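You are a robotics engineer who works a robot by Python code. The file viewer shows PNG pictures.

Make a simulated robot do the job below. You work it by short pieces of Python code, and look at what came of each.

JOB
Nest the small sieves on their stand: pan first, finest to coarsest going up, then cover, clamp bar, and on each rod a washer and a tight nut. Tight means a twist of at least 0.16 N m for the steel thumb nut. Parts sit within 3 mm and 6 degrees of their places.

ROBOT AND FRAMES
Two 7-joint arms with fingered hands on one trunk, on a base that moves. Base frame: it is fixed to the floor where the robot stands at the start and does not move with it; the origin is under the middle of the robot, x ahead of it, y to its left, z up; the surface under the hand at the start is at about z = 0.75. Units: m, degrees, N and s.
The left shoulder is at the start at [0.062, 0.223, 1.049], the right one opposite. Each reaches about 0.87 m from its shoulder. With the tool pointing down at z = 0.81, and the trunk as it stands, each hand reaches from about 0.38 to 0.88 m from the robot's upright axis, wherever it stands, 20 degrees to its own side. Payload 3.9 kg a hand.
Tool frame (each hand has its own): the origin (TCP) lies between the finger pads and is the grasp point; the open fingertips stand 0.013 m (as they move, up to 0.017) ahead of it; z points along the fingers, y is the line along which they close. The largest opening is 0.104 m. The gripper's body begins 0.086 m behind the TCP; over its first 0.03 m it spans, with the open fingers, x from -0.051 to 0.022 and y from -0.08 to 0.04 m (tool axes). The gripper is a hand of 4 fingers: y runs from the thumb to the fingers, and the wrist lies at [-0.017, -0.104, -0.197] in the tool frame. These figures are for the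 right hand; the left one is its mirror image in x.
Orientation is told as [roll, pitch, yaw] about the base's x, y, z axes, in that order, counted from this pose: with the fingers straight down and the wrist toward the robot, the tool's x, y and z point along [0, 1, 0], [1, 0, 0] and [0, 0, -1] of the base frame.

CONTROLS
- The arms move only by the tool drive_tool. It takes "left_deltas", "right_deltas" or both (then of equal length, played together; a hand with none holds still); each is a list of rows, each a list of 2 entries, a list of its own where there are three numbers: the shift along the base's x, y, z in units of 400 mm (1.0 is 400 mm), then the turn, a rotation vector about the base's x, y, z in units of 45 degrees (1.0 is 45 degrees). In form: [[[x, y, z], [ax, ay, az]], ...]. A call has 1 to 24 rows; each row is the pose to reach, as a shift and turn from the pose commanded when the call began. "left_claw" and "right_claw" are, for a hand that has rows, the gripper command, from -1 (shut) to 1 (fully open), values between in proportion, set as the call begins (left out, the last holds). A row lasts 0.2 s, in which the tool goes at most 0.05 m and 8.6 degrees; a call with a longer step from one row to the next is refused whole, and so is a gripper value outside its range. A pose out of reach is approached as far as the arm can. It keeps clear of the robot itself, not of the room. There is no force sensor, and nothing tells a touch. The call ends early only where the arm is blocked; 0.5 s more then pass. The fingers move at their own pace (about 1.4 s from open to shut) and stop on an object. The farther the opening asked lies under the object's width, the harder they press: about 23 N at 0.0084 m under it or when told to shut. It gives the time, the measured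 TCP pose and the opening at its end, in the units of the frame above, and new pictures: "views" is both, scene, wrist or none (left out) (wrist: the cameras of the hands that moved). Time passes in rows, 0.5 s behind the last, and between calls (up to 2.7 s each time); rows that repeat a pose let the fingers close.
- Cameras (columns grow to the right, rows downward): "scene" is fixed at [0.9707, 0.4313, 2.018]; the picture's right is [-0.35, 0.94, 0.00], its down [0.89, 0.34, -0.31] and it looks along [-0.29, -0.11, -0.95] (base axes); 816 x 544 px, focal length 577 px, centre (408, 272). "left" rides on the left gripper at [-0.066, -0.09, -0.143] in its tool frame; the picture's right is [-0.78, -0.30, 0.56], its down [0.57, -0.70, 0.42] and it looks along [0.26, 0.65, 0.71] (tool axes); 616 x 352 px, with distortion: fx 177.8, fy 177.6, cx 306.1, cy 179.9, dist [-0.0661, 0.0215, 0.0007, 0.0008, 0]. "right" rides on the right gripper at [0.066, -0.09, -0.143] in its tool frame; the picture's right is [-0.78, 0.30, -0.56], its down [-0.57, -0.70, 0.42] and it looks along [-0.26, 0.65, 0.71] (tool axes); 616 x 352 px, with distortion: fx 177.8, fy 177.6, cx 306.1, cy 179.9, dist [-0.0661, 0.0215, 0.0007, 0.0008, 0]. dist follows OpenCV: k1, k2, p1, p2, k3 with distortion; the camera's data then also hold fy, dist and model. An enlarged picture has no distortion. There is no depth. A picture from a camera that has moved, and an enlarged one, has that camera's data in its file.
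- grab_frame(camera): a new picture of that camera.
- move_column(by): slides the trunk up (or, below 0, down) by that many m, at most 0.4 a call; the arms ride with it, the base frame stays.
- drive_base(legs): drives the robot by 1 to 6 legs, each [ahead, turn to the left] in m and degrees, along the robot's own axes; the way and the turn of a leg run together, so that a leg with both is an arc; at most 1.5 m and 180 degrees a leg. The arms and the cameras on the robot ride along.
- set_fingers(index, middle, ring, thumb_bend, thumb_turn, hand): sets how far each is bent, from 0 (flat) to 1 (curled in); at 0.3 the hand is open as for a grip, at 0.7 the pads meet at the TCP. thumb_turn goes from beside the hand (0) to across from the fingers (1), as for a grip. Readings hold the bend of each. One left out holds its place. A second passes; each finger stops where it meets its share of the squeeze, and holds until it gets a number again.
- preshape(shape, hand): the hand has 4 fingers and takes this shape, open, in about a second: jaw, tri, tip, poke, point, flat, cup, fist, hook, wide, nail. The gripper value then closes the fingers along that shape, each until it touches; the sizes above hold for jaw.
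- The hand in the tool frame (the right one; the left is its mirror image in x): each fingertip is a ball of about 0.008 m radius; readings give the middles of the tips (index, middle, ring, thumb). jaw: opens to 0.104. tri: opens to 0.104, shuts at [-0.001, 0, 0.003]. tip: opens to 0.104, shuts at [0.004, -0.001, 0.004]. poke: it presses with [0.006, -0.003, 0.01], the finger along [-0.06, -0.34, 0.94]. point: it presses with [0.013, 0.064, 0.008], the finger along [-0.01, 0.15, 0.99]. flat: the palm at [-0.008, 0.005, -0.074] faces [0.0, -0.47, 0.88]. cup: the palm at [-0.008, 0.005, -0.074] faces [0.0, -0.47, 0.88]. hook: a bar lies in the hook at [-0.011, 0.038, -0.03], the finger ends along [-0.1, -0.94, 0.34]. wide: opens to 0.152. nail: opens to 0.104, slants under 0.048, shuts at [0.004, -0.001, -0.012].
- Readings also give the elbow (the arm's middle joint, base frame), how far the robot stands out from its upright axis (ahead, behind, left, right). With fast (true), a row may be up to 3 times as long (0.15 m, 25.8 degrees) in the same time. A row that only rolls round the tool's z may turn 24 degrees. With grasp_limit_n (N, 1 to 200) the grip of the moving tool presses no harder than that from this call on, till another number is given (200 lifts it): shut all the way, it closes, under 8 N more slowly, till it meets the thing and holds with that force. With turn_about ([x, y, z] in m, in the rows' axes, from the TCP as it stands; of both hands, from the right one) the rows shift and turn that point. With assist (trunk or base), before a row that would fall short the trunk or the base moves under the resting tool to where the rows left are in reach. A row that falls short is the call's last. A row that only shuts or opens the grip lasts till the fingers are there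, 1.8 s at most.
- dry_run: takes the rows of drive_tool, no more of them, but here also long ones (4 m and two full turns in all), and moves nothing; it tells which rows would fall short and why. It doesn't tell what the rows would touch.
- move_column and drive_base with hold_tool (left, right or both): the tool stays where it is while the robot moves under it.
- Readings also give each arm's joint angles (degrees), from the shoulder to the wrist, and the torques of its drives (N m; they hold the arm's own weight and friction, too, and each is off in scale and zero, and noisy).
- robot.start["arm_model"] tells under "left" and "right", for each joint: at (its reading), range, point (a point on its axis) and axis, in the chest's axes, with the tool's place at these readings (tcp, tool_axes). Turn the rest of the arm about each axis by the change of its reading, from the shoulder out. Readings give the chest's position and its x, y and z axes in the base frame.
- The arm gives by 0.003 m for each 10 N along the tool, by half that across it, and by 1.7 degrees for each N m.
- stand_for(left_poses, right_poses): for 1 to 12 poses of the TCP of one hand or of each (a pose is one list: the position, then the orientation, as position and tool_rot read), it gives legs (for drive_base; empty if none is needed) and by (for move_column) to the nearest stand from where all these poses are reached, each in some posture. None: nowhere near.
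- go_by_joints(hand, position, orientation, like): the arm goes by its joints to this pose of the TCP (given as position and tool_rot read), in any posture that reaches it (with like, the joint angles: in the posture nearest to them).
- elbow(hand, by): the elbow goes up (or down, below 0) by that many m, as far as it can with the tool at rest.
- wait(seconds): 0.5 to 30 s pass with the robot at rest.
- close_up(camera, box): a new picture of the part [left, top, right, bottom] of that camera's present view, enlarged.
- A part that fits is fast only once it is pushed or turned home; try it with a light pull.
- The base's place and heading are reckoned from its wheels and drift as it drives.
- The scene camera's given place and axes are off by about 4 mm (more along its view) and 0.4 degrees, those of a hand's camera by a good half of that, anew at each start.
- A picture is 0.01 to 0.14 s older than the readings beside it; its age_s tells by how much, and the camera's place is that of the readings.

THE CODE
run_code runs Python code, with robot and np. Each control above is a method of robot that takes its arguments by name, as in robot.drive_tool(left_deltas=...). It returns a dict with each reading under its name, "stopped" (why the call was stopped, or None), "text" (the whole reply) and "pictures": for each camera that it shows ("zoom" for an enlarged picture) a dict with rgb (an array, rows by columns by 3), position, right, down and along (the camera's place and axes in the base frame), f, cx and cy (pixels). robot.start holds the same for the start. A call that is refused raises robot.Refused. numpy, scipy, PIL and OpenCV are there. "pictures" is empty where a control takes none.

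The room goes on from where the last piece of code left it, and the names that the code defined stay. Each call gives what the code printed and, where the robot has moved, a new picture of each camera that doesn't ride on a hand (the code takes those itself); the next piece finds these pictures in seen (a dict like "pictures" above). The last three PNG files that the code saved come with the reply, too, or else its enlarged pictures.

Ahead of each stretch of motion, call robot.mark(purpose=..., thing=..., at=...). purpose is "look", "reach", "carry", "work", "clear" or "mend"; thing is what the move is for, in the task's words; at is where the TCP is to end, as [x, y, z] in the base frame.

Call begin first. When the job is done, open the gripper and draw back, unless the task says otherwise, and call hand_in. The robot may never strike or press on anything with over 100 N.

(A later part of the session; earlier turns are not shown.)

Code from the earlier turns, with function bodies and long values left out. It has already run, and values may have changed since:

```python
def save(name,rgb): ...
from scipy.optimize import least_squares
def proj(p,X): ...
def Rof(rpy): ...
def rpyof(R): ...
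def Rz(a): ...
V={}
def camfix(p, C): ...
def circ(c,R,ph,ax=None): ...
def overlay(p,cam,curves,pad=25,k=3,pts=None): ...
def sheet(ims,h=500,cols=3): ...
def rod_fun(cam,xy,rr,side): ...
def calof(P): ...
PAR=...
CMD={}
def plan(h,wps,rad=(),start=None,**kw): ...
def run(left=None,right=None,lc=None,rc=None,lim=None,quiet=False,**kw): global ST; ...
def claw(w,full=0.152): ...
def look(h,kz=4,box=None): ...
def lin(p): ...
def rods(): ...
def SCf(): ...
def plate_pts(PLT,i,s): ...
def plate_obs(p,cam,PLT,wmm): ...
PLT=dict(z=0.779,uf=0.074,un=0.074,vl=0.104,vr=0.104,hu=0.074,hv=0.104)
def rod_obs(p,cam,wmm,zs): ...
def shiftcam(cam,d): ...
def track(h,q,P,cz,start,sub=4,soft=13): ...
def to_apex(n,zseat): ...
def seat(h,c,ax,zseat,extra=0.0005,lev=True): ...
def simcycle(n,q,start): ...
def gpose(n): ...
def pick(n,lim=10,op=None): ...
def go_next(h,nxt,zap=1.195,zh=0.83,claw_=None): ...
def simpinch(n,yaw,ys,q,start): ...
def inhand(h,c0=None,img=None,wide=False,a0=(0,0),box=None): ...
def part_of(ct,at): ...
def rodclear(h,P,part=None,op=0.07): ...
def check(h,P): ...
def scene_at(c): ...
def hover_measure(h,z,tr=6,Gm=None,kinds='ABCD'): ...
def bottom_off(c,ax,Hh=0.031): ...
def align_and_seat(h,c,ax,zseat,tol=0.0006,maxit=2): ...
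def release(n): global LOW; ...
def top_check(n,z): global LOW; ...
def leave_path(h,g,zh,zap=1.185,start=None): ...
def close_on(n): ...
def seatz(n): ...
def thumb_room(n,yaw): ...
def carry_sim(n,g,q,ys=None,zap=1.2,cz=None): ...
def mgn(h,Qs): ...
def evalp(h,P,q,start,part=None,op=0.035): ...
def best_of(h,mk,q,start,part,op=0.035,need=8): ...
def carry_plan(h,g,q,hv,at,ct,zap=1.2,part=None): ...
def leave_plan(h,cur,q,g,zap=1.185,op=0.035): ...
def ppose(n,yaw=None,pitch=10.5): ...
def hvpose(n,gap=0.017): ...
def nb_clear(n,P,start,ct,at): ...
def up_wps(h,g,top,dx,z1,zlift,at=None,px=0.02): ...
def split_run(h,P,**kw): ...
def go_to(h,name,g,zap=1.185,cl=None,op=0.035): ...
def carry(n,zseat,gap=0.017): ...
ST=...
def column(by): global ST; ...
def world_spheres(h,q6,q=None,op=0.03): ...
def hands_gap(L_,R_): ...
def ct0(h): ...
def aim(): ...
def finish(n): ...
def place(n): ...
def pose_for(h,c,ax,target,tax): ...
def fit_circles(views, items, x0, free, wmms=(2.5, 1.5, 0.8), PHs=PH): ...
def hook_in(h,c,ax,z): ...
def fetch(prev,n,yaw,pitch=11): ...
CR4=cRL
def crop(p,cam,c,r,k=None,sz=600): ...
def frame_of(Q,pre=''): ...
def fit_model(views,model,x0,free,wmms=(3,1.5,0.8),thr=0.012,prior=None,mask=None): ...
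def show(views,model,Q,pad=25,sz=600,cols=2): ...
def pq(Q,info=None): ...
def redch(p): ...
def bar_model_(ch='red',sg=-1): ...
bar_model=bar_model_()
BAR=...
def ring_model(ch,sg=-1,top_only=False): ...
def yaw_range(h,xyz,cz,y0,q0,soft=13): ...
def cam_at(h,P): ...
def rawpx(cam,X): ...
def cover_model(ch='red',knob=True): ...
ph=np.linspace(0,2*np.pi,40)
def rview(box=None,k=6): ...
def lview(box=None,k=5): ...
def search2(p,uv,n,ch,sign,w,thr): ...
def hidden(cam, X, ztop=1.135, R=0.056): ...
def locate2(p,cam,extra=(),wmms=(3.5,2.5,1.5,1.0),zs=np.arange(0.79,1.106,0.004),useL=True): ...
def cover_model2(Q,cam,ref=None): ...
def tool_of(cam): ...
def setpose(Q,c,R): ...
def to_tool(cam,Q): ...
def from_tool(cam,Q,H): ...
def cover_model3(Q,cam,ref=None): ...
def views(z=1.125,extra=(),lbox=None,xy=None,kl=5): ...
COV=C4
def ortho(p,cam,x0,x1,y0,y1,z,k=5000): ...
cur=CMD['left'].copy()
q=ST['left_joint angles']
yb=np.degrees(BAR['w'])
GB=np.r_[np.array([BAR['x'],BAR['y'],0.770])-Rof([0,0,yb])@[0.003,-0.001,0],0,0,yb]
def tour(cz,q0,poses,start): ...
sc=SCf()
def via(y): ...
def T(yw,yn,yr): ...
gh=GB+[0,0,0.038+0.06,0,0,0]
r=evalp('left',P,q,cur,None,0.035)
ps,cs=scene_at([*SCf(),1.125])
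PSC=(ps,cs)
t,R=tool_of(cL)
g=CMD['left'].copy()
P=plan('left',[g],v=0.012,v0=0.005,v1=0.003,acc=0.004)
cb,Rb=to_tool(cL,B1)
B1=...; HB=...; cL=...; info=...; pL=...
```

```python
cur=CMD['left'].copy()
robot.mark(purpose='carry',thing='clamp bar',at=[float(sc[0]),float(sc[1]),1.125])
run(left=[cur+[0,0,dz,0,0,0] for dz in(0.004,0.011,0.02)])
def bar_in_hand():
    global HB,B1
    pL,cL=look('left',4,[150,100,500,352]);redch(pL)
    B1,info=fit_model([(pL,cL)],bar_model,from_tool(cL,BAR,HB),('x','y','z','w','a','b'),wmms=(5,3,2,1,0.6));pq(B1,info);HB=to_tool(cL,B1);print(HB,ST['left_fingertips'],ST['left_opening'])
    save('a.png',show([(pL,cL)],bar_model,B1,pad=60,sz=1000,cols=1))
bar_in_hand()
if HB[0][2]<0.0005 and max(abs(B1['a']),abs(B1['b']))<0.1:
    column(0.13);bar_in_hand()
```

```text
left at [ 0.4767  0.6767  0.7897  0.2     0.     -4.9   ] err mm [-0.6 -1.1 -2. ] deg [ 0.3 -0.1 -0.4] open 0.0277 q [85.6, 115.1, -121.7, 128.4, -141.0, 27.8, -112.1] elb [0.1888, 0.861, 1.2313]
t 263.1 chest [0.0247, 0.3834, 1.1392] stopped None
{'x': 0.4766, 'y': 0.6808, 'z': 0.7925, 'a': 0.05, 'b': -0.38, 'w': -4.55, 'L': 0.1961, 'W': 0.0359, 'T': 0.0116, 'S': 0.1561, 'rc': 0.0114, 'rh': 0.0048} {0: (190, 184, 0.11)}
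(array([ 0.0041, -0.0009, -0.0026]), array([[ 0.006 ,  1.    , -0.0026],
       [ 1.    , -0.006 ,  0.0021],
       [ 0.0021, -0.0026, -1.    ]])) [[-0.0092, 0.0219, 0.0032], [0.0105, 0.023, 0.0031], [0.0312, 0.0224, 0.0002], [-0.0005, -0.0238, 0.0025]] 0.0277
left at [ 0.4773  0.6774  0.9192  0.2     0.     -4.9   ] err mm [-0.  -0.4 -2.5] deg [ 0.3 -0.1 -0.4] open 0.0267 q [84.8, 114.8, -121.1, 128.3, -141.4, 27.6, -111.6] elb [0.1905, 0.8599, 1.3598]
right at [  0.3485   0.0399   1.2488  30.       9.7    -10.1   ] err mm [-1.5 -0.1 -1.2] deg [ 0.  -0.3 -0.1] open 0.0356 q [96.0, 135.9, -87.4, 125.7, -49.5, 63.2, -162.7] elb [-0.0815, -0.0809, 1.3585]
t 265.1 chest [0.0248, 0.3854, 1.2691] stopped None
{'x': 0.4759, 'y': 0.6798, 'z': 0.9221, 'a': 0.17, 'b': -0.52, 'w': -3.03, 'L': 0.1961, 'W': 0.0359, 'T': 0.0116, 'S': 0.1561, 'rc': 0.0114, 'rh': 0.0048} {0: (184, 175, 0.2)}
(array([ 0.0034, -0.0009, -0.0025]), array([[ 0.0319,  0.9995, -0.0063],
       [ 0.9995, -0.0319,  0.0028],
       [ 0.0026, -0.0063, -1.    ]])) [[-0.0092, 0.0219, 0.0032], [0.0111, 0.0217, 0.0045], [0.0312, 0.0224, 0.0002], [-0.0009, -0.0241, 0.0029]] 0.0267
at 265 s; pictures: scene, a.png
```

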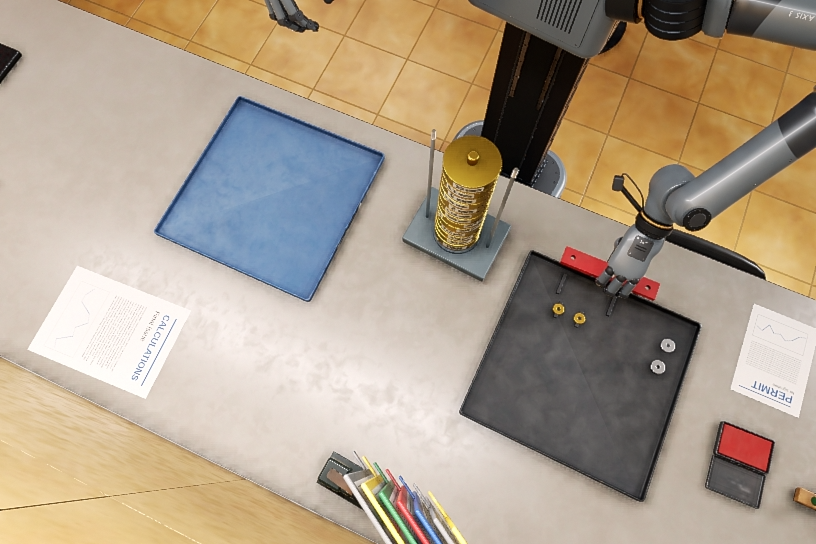

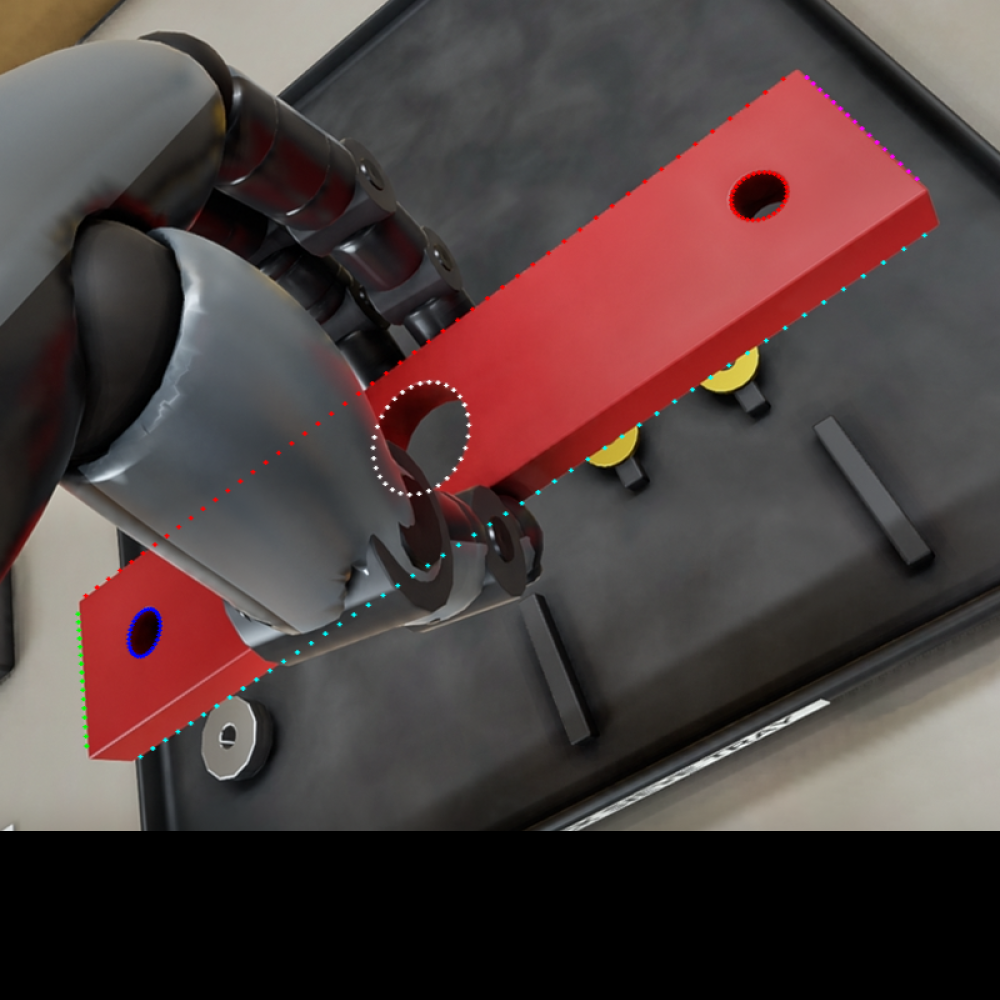

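```python
pR,c=look('right',6,[0,60,260,340]);redch(pR);cR,i2=locate2(pR,c);print(i2,cR['position'])
ps,cs=PSC;vv=[(ps,cs),(pR,cR),(V['R4'],CR4)]
def disc_model(Q,cam,ref=None):
    c,R=frame_of(Q);ph=np.linspace(0,2*np.pi,24,endpoint=False);d=np.c_[np.cos(ph),np.sin(ph),0*ph]
    return [(c+d*Q['R'],d,np.cross(d,[0,0,1.]),'rgb',0)]
RT=[];ims=[]
for i in range(2):
    vi=vv if i==0 else vv[:2]
    Q,info=fit_model(vi,disc_model,dict(x=rods()[i][0],y=rods()[i][1],z=1.149,R=0.003),('x','y','z','R'),wmms=(1.5,1,0.6));pq(Q,info);RT.append(Q);print(1000*(np.array([Q['x'],Q['y']])-rods()[i]))
    for p,cam in vv:
        try: ims.append(overlay(p,cam,[disc_model(Q,cam)[0][0],circ([Q['x'],Q['y'],1.12],0.004,ph)[0]],pad=12,k=None))
        except Exception: ims.append(np.zeros((9,9,3),np.uint8))
save('a.png',sheet(ims,500,3))
COV,info=fit_model([(lin(p),c) for p,c in vv[:2]],cover_model3,COV,('x','y','z','a','b'),wmms=(2.0,1.2,0.8),thr=0.03);pq(COV,info);print(1000*(np.array([COV['x'],COV['y']])-SCf()))
save('b.png',sheet([overlay(p,cam,[m[0] for m in cover_model3(COV,cam)]+[circ([COV['x'],COV['y'],COV['z']+dz],r,ph)[0] for dz,r in((0,0.01),(0.02,0.008))],k=None) for p,cam in vv[:2]],750,2))
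```

```text
{'d_mm': [1.2, 0.2, -0.8], 'd_deg': [0.02, -0.02, -0.0], 'rods': [('R', 65)], 'plate': [(0, 19), (2, 8)], 'ex': 0, 'med': 0.22} [0.2869 0.0392 1.4182]
{'x': 0.4553, 'y': 0.4336, 'z': 1.1486, 'R': 0.003} {0: (23, 20, 0.11), 1: (24, 21, 0.34), 2: (21, 9, 1.33)}
[0.1499 0.2327]
{'x': 0.4348, 'y': 0.279, 'z': 1.1491, 'R': 0.003} {0: (24, 19, 0.59), 1: (24, 24, 0.11)}
[0.2766 0.4042]
{'x': 0.4453, 'y': 0.3562, 'z': 1.1118, 'a': -1.38, 'b': -0.73, 'R': 0.0522, 'T': 0.0037, 'H': 0.012, 'Rs': 0.048, 'w': -0.02} {0: (82, 72, 0.49), 1: (91, 85, 0.25)}
[0.4702 0.2744]
at 265 s; pictures: a.png, b.png
```

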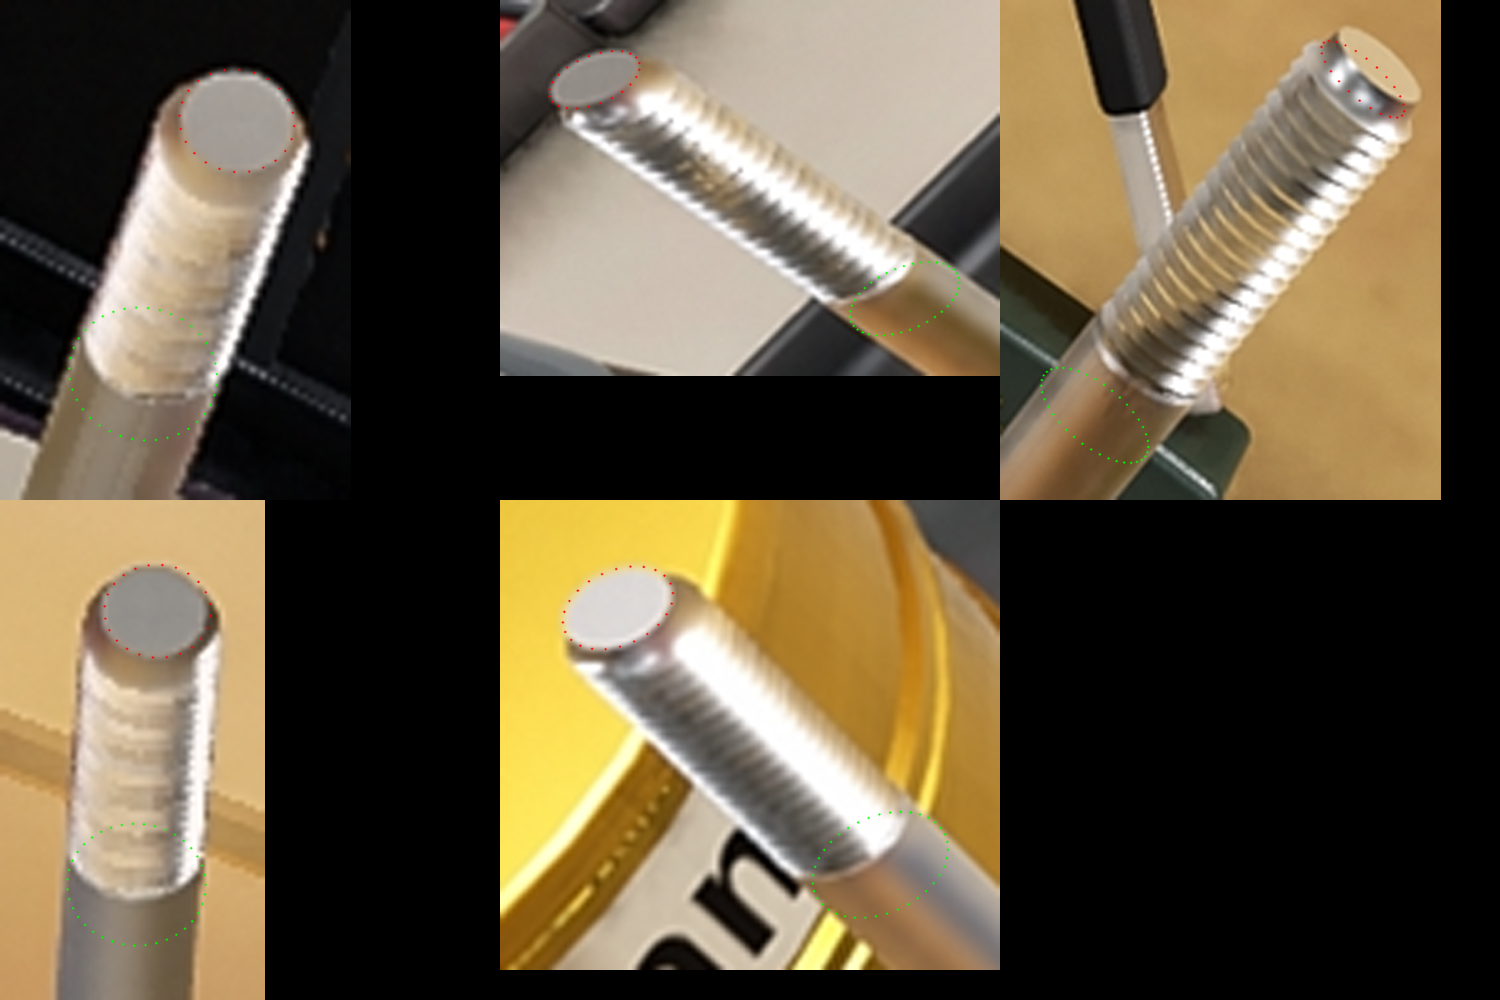

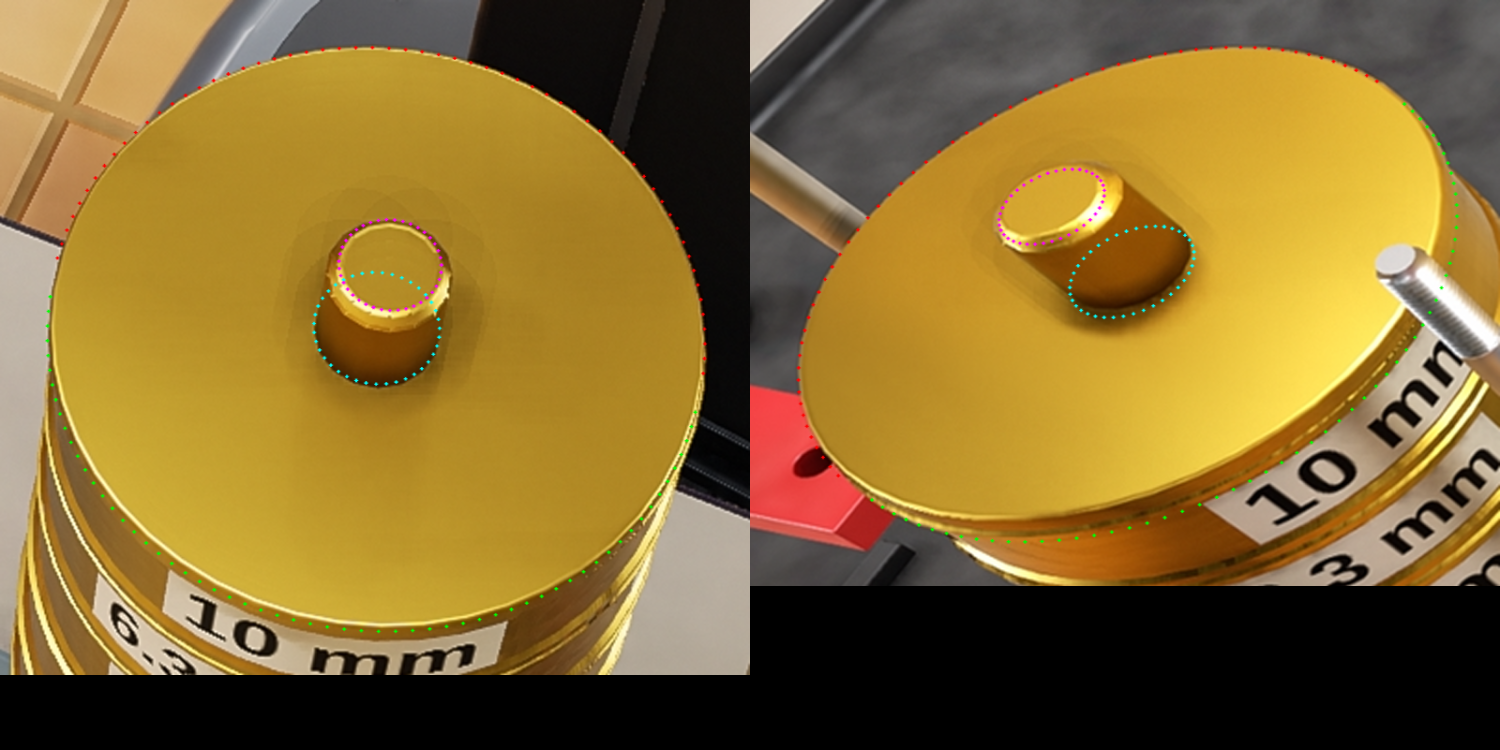

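```python
RTP=np.array([[0.4553,0.4336,1.1492],[0.4347,0.2789,1.1492]]);MID=RTP.mean(0);WST=-np.arctan2(RTP[0,0]-RTP[1,0],RTP[0,1]-RTP[1,1]);print(MID,np.degrees(WST))
def tool_for(H,c,R): Rt=R@H[1].T;return np.r_[np.array(c)-Rt@H[0],rpyof(Rt)]
def barclear(P,H):
    pts=np.array([[x,y,-0.012] for x in(-0.018,0,0.018) for y in np.linspace(-0.098,0.098,25)])@H[1].T+H[0];P=np.vstack([CMD['left'],P]);best=[]
    for i in range(len(P)-1):
        b=9
        for q_ in np.linspace(P[i],P[i+1],5):
            X=q_[:3]+pts@Rof(q_[3:]).T
            for rd in rods(): b=min(b,(np.sqrt(((X[:,:2]-rd)**2).sum(1)+np.clip(X[:,2]-1.15,0,None)**2)).min())
        best.append(round(b*1000))
    return best
cur=CMD['left'].copy();hv=tool_for(HB,[*MID[:2],1.1492+0.012+0.007],Rz(np.degrees(WST)))+[0.0005,-0.0008,0.002,0,0,0.3];print(hv)
P=plan('left',[np.r_[0.49,0.61,1.2,(cur[3:]+hv[3:])/2],np.r_[hv[:2],1.198,hv[3:]],hv],[(0.13,0.09),(0.06,0.022)],v0=0.008,v1=0.005,acc=0.012)
r=evalp('left',P,ST['left_joint angles'],cur,None,0.03);print(len(P),r[:3],mgn('left',r[3]),barclear(P,HB));check('left',P)
assert min(barclear(P,HB)[:-3])>18
robot.mark(purpose='carry',thing='clamp bar',at=list(map(float,hv[:3])))
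run(left=P)
```

```text
[0.445  0.3562 1.1492] -7.584939209898096
[ 0.4459  0.3519  1.1677 -0.3588 -0.16   -9.1149]
15 (7.859514561812176, 0.21866351288138355, 0.0372) 8(j4) [148, 142, 134, 124, 113, 100, 77, 52, 39, 40, 39, 39, 33, 19, 9]
left at [ 0.447   0.3476  1.1648 -0.5    -0.2    -9.4   ] err mm [ 1.1 -4.3 -2.9] deg [-0.1 -0.  -0.3] open 0.0266 q [108.2, 68.3, -81.3, 128.4, -101.1, 79.2, -92.4] elb [0.3711, 0.7206, 1.4213]
t 268.4 chest [0.0249, 0.3835, 1.271] stopped None
at 268 s; pictures: scene
```

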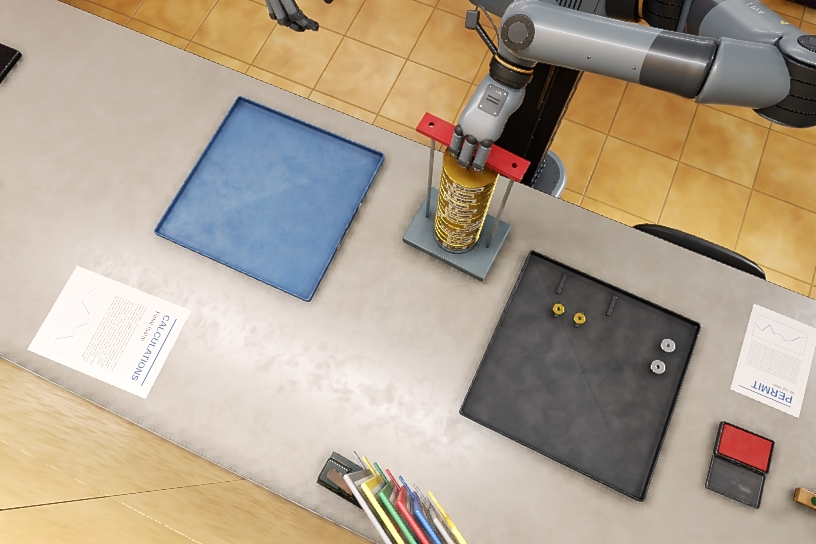

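```python
BM2=bar_model_('rgb',0)
def bar_measure(Q0=None,wm=(4,2.5,1.5,0.8,0.6)):
    global HB,B2,vv
    vv=views(z=1.15,lbox=[200,40,520,352]);cL=vv[0][1]
    Q,info=fit_model(vv[:1],BM2,Q0 or from_tool(cL,BAR,HB),('x','y','z','w','a','b'),wmms=wm,thr=0.03);pq({k:Q[k] for k in 'xyzabw'},info)
    B2,info=fit_model(vv,BM2,Q,('x','y','z','w','a','b'),wmms=(2,1.2,0.8,0.6),thr=0.03);pq({k:B2[k] for k in 'xyzabw'},info);HB=to_tool(cL,Q)
    c,R=frame_of(B2)
    for i,s in enumerate((1,-1)): print('LR'[i],'hole bottom - rod top mm',np.round(1000*(c+R@[0,s*0.078,-0.012]-RTP[i]),1))
    print('in hand',HB[0].round(4),np.degrees(HB[1][0,0]).round(2),np.degrees(HB[1][:2,2]).round(2),ST['left_fingertips'])
    save('a.png',sheet([overlay(p,cam,[m[0] for m in BM2(B2,cam)]+[circ(r,0.003,ph)[0] for r in RTP],pad=30,k=None) for p,cam in vv],800,2))
bar_measure()
```

```text
{'d_mm': [-1.6, 0.1, 0.5], 'd_deg': [-0.12, -0.03, -0.12], 'rods': [('R', 80)], 'plate': [(0, 7), (2, 13), (3, 23)], 'ex': 0, 'med': 0.09}
{'d_mm': [1.1, -0.2, -1.5], 'd_deg': [-0.05, 0.01, -0.07], 'rods': [('R', 69)], 'plate': [(0, 19), (2, 8)], 'ex': 0, 'med': 0.19}
{'x': 0.4467, 'y': 0.3515, 'z': 1.1673, 'a': 0.7, 'b': 0.24, 'w': -8.24} {0: (174, 167, 0.21)}
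{'x': 0.4474, 'y': 0.3518, 'z': 1.166, 'a': -0.12, 'b': 0.65, 'w': -8.38} {0: (142, 86, 0.71), 1: (166, 158, 0.32), 2: (159, 109, 0.74)}
L hole bottom - rod top mm [ 3.5 -4.8  4. ]
R hole bottom - rod top mm [ 1.4 -4.4  5.7]
in hand [ 0.0039 -0.0004 -0.0023] 1.18 [-0.17  0.92] [[-0.0092, 0.0219, 0.0032], [0.0111, 0.0217, 0.0045], [0.0312, 0.0224, 0.0002], [-0.0002, -0.0243, 0.0034]]
at 268 s; pictures: a.png
```

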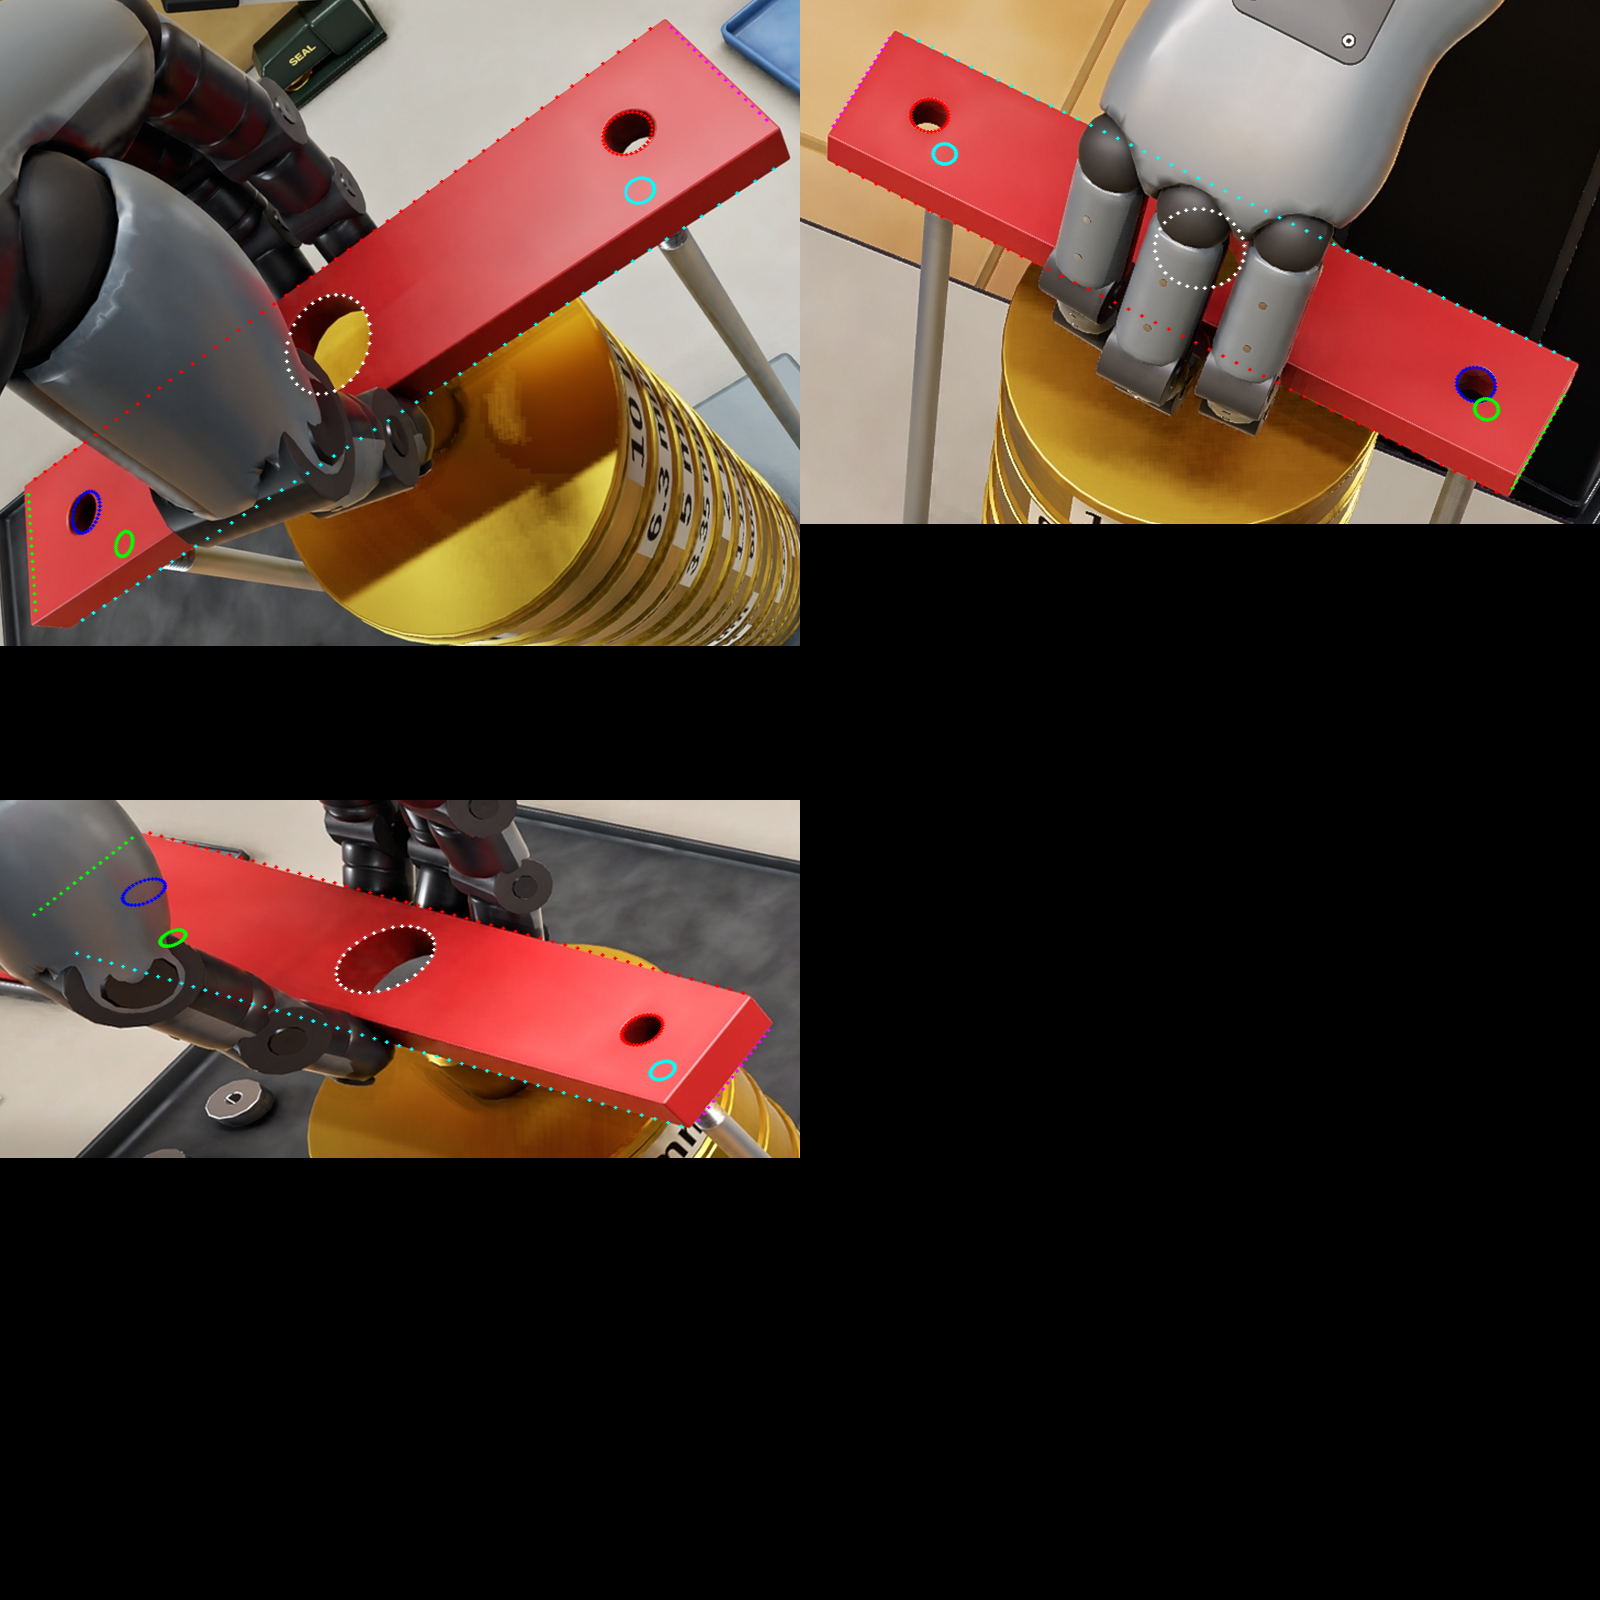

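```python
def edge_of(p,c0,P,N,Tg,ch,s_,w,thr):
    dd=(P.mean(0)-c0['position'])@c0['along']
    if dd<0.03: return None,None,np.zeros(len(P),bool)
    uv=proj(c0,P);tg=proj(c0,P+Tg*1e-4)-uv;n=np.c_[tg[:,1],-tg[:,0]];n/=np.linalg.norm(n,axis=1)[:,None];n*=np.sign(((proj(c0,P+N*1e-4)-uv)*n).sum(1))[:,None]
    return search2(p,uv,n,ch,s_,max(2,w*c0['f']/dd/1000),thr)
def joint(vs,objs,sig,wmms=(2,1.2,0.8,0.6),zs=np.arange(0.79,1.121,0.004),thr=0.025,ztop=1.113,pr=True):
    # vs: (picture, camera); sig: per view None (fixed) or (m, rad); objs: (model, Q, free, views, weight)
    fv=[i for i,s in enumerate(sig) if s];D={i:np.zeros(6) for i in fv};Qs=[dict(o[1]) for o in objs]
    for w in wmms:
        C=[shiftcam(c,D[i]) if i in D else c for i,(p,c) in enumerate(vs)];RO={};PO={};OB=[];ref=[dict(Q) for Q in Qs]
        for i in fv:
            RO[i]=[]
            for xy,sd,z,t,n in rod_obs(vs[i][0],C[i],max(w,1.2),zs):
                ok=~hidden(C[i],np.c_[np.tile(xy,(len(z),1)),z],ztop,0.054)
                if ok.sum()>2: RO[i].append((xy,sd,z[ok],t[ok],n[ok]))
            PO[i]=plate_obs(vs[i][0],C[i],PLT,max(w,1)+0.5)
        for k,o in enumerate(objs):
            for i in o[3]:
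                for j,(P,N,Tg,ch,s_) in enumerate(o[0](Qs[k],C[i])):
                    t,n,ok=edge_of(vs[i][0],C[i],P,N,Tg,ch,s_,w,thr)
                    if ok.sum()>2: OB.append((k,i,j,ok,t[ok],n[ok]))
        keys=[(k,f_) for k,o in enumerate(objs) for f_ in o[2]]
        def unpack(x):
            Q2=[dict(Q) for Q in Qs]
            for (k,f_),v in zip(keys,x): Q2[k][f_]=float(v)
            return Q2,{i:x[len(keys)+6*a:len(keys)+6*a+6] for a,i in enumerate(fv)}
        def f(x):
            Q2,D2=unpack(x);C2=[shiftcam(c,D2[i]) if i in D2 else c for i,(p,c) in enumerate(vs)];M={}
            o=[]
            for k,i,j,ok,t,n in OB:
                if (k,i) not in M: M[k,i]=objs[k][0](Q2[k],C[i],ref[k])
                o.append(objs[k][4]*((proj(C2[i],M[k,i][j][0][ok])-t)*n).sum(1))
            for i in fv:
                c=C2[i];o+=[((proj(c,rod_fun(c,xy,0.00395,sd)(z))-t)*n).sum(1) for xy,sd,z,t,n in RO[i]]+[((proj(c,plate_pts(PLT,a,s)[0])-t)*n).sum(1) for a,s,t,n in PO[i]]
                o+=[0.5*D2[i]/np.r_[[sig[i][0]]*3,[sig[i][1]]*3]]*3
            return np.concatenate(o)
        x0=np.r_[[Qs[k][f_] for k,f_ in keys],*[D[i] for i in fv]]
        s=least_squares(f,x0,loss='cauchy',f_scale=max(0.7,0.7*w),x_scale=[0.02 if f_ in 'abw' else 0.001 for k,f_ in keys]+[0.001]*(6*len(fv)));Qs,D=unpack(s.x)
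    a=0;per={}
    for k,i,j,ok,t,n in OB: per.setdefault((k,i),[]).extend(np.abs(s.fun[a:a+len(t)])/objs[k][4]);a+=len(t)
    if pr: print({k:(len(r),int((np.array(r)<1.2).sum()),round(float(np.median(r)),2)) for k,r in per.items()},{i:((1000*D[i][:3]).round(1).tolist(),np.degrees(D[i][3:]).round(2).tolist(),[('L' if r[0][1]>0.36 else 'R',len(r[2])) for r in RO[i][::2]]) for i in fv})
    return Qs,[(p,shiftcam(c,D[i]) if i in D else c) for i,(p,c) in enumerate(vs)]
TOPS=[dict(x=r[0],y=r[1],z=r[2],R=0.003) for r in RTP]
# resting right camera, from the picture with both rod tops free
(Qa,Qb),v2=joint([PSC,(pR,camfix(pR,calof(PAR)))],[(disc_model,TOPS[0],'xyz',(0,1),1),(disc_model,TOPS[1],'xyz',(0,1),1)],[None,(0.002,0.003)],wmms=(2,1.5,1,0.6));pq(Qa);pq(Qb);print(v2[1][1]['position'])
(B2,),v3=joint(vv,[(BM2,B2,'xyzabw',(0,1,2),1)],[(0.002,0.003),None,(0.0015,0.002)]);pq(B2);print(v3[2][1]['position'])
c,R=frame_of(B2)
for i,s in enumerate((1,-1)): print('LR'[i],'hole bottom - rod top mm',np.round(1000*(c+R@[0,s*0.078,-0.012]-RTP[i]),1))
```

```text
{(0, 0): (23, 20, 0.15), (0, 1): (24, 22, 0.17), (1, 0): (24, 19, 0.3), (1, 1): (24, 24, 0.12)} {1: ([1.0, -0.5, -1.4], [0.08, -0.05, 0.04], [('L', 7), ('R', 67)])}
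{'x': 0.4552, 'y': 0.4337, 'z': 1.1484, 'R': 0.003} 
{'x': 0.4346, 'y': 0.2788, 'z': 1.1487, 'R': 0.003} 
[0.2868 0.0385 1.4176]
{(0, 0): (177, 166, 0.27), (0, 1): (171, 144, 0.38), (0, 2): (162, 159, 0.21)} {0: ([0.4, 0.2, -2.0], [-0.03, -0.01, -0.06], [('L', 12), ('R', 83)]), 2: ([-1.8, -2.2, -0.1], [0.14, -0.09, -0.07], [('R', 65)])}
{'x': 0.4472, 'y': 0.3516, 'z': 1.1654, 'a': 0.66, 'b': 0.42, 'w': -8.4, 'L': 0.1961, 'W': 0.0359, 'T': 0.0116, 'S': 0.1561, 'rc': 0.0114, 'rh': 0.0048} 
[0.2854 0.0379 1.4186]
L hole bottom - rod top mm [ 3.1 -5.   3.5]
R hole bottom - rod top mm [ 0.9 -4.6  4.9]
at 268 s; pictures: none, as the robot has not moved
```

```python
def move_for(Q,c1,R1,k=0.45,h='left'):
    c,R=frame_of(Q);Rc=R1@R.T;tcp=np.array(ST[h+'_position']);new=np.array(c1)+Rc@(tcp-c);e=tcp-CMD[h][:3]
    return np.r_[CMD[h][:3]+new-tcp+k*e*[1,1,0],rpyof(Rc@Rof(CMD[h][3:]))]
tg=move_for(B2,[*MID[:2],1.1488+0.012+0.0028],Rz(np.degrees(WST)),k=0.3);print(tg-CMD['left'])
run(left=[(CMD['left']+tg)/2,tg])
def bar_measure(Q0=None,wm=(4,2.5,1.5,0.8,0.6)):
    global HB,B2,vv
    vv=views(z=1.15,lbox=[200,40,520,352]);cL=vv[0][1]
    Q,info=fit_model(vv[:1],BM2,Q0 or from_tool(cL,BAR,HB),('x','y','z','w','a','b'),wmms=wm,thr=0.03);HB=to_tool(cL,Q)
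    (B2,),vv=joint(vv,[(BM2,Q,'xyzabw',(0,1,2),1)],[(0.002,0.003),None,(0.0015,0.002)],wmms=(2.5,1.5,0.8,0.6));pq({k:B2[k] for k in 'xyzabw'})
    c,R=frame_of(B2)
    for i,s in enumerate((1,-1)): print('LR'[i],'hole bottom - rod top mm',np.round(1000*(c+R@[0,s*0.078,-0.012]-RTP[i]),1))
    print('in hand',HB[0].round(4),np.degrees(HB[1][0,0]).round(2),np.degrees(HB[1][:2,2]).round(2),ST['left_fingertips'])
    save('a.png',sheet([overlay(p,cam,[m[0] for m in BM2(B2,cam)]+[circ(r,0.003,ph)[0] for r in RTP],pad=30,k=None) for p,cam in vv],700,2))
bar_measure()
```

```text
[-0.0018  0.0034 -0.0019  0.5169 -0.5878  0.8071]
left at [ 0.4467  0.3516  1.1623 -0.2    -1.1    -8.4   ] err mm [ 2.6 -3.7 -3.5] deg [-0.4 -0.4 -0.1] open 0.0266 q [108.5, 68.5, -81.4, 129.5, -101.8, 80.0, -91.0] elb [0.3739, 0.7186, 1.4239]
t 269.1 chest [0.0247, 0.3832, 1.271] stopped None
{'d_mm': [-1.1, -0.6, 1.2], 'd_deg': [0.0, -0.04, -0.06], 'rods': [('R', 80)], 'plate': [(0, 7), (2, 14), (3, 24)], 'ex': 0, 'med': 0.09}
{'d_mm': [1.2, -0.3, -1.4], 'd_deg': [-0.06, 0.01, -0.07], 'rods': [('R', 71)], 'plate': [(0, 19), (2, 8)], 'ex': 0, 'med': 0.19}
{(0, 0): (178, 167, 0.28), (0, 1): (169, 149, 0.37), (0, 2): (162, 156, 0.26)} {0: ([0.7, -0.0, -1.9], [-0.01, 0.02, -0.03], [('L', 11), ('R', 83)]), 2: ([-1.7, -2.3, -0.2], [0.15, -0.09, -0.07], [('R', 67)])}
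{'x': 0.4452, 'y': 0.3555, 'z': 1.1642, 'a': -0.15, 'b': 0.2, 'w': -7.56} 
L hole bottom - rod top mm [ 0.2 -0.8  2.8]
R hole bottom - rod top mm [ 0.3 -0.7  3.3]
in hand [ 0.0039 -0.0004 -0.0023] 1.17 [-0.17  0.92] [[-0.0092, 0.0219, 0.0032], [0.0111, 0.0217, 0.0045], [0.0312, 0.0224, 0.0002], [-0.0002, -0.0243, 0.0034]]
at 269 s; pictures: scene, a.png
```

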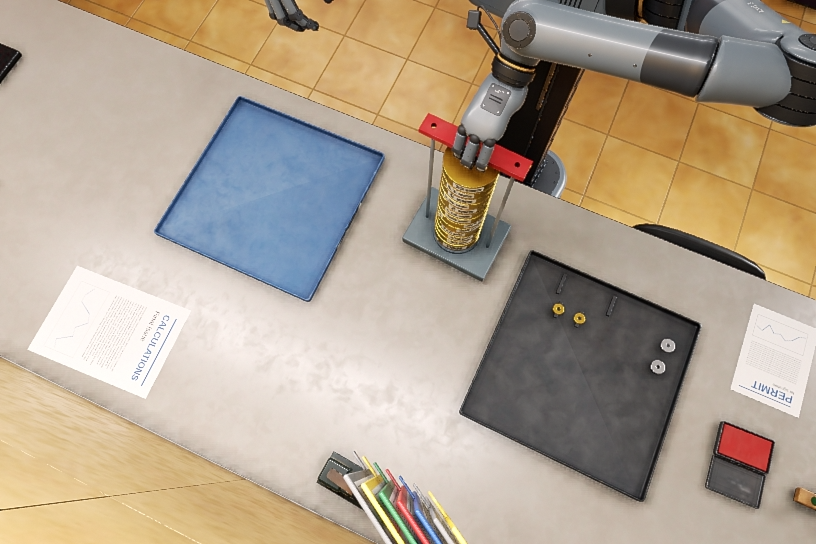

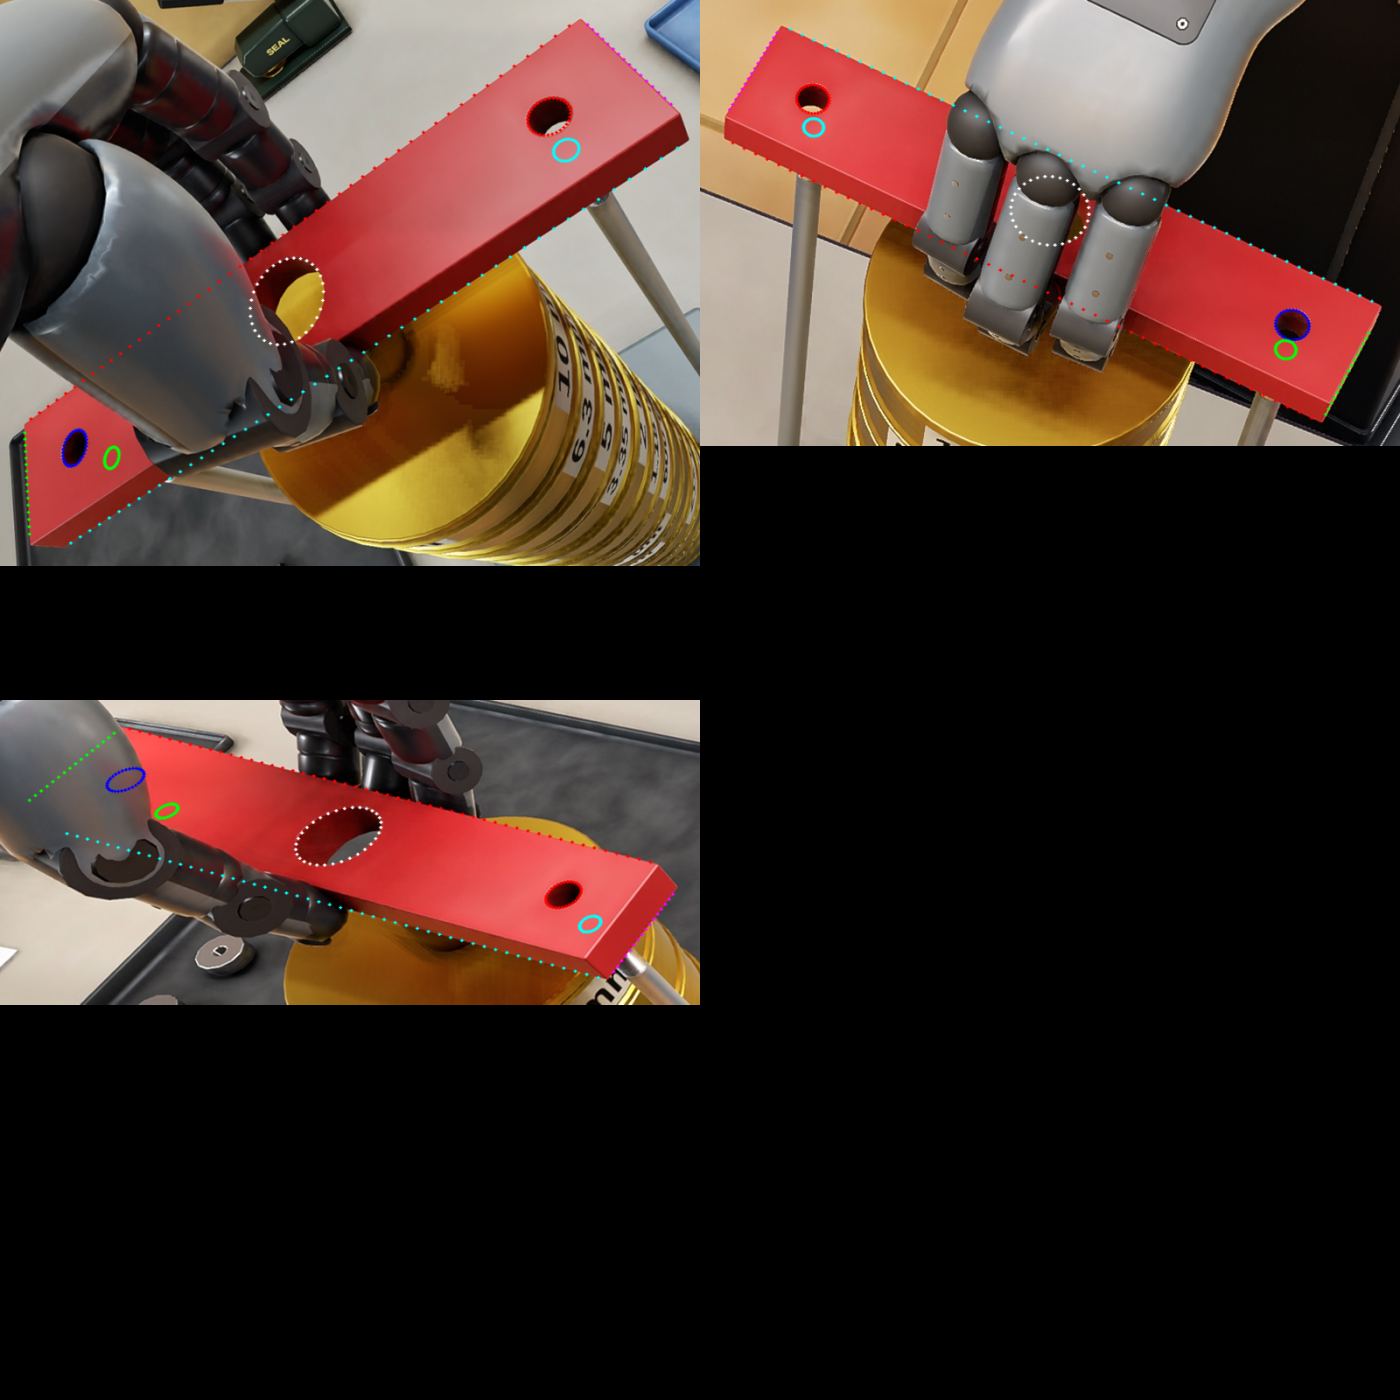

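```python
cur=CMD['left'].copy();H0=HB
run(left=[cur+[-0.0001,0.0006,dz,0,0,0] for dz in(-0.002,-0.005,-0.008,-0.011)])
bar_measure()
ok=abs(HB[0][2]-H0[0][2])<0.0007 and B2['z']<1.156 and max(abs(B2['a']),abs(B2['b']))<0.02;print(ok)
```

```text
left at [ 0.4445  0.3544  1.1515  0.     -0.9    -8.7   ] err mm [ 0.5 -1.5 -3.3] deg [-0.2 -0.2 -0.4] open 0.0272 q [107.5, 68.4, -82.1, 130.4, -103.3, 79.5, -90.1] elb [0.3734, 0.7194, 1.4231]
t 270.5 chest [0.025, 0.3832, 1.271] stopped None
{'d_mm': [-1.9, -2.3, 0.4], 'd_deg': [-0.06, -0.13, -0.11], 'rods': [('R', 80)], 'plate': [(0, 7), (2, 15), (3, 24)], 'ex': 0, 'med': 0.1}
{'d_mm': [1.2, -0.2, -1.4], 'd_deg': [-0.05, 0.01, -0.07], 'rods': [('R', 70)], 'plate': [(0, 19), (2, 8)], 'ex': 0, 'med': 0.2}
{(0, 0): (177, 165, 0.29), (0, 1): (173, 152, 0.38), (0, 2): (150, 150, 0.2)} {0: ([0.5, 0.1, -2.2], [-0.02, -0.02, -0.08], [('L', 9), ('R', 80)]), 2: ([-2.0, -2.7, -0.4], [0.18, -0.11, -0.05], [('R', 57)])}
{'x': 0.4443, 'y': 0.3571, 'z': 1.1535, 'a': -0.42, 'b': -0.45, 'w': -7.31} 
L hole bottom - rod top mm [-1.   0.9 -7. ]
R hole bottom - rod top mm [-0.3  0.9 -8.4]
in hand [ 0.0034 -0.0005 -0.0022] 1.58 [-0.77  0.52] [[-0.0092, 0.0219, 0.0032], [0.0111, 0.0217, 0.0045], [0.0312, 0.0224, 0.0002], [-0.0008, -0.0242, 0.0028]]
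True
at 271 s; pictures: scene, a.png
```

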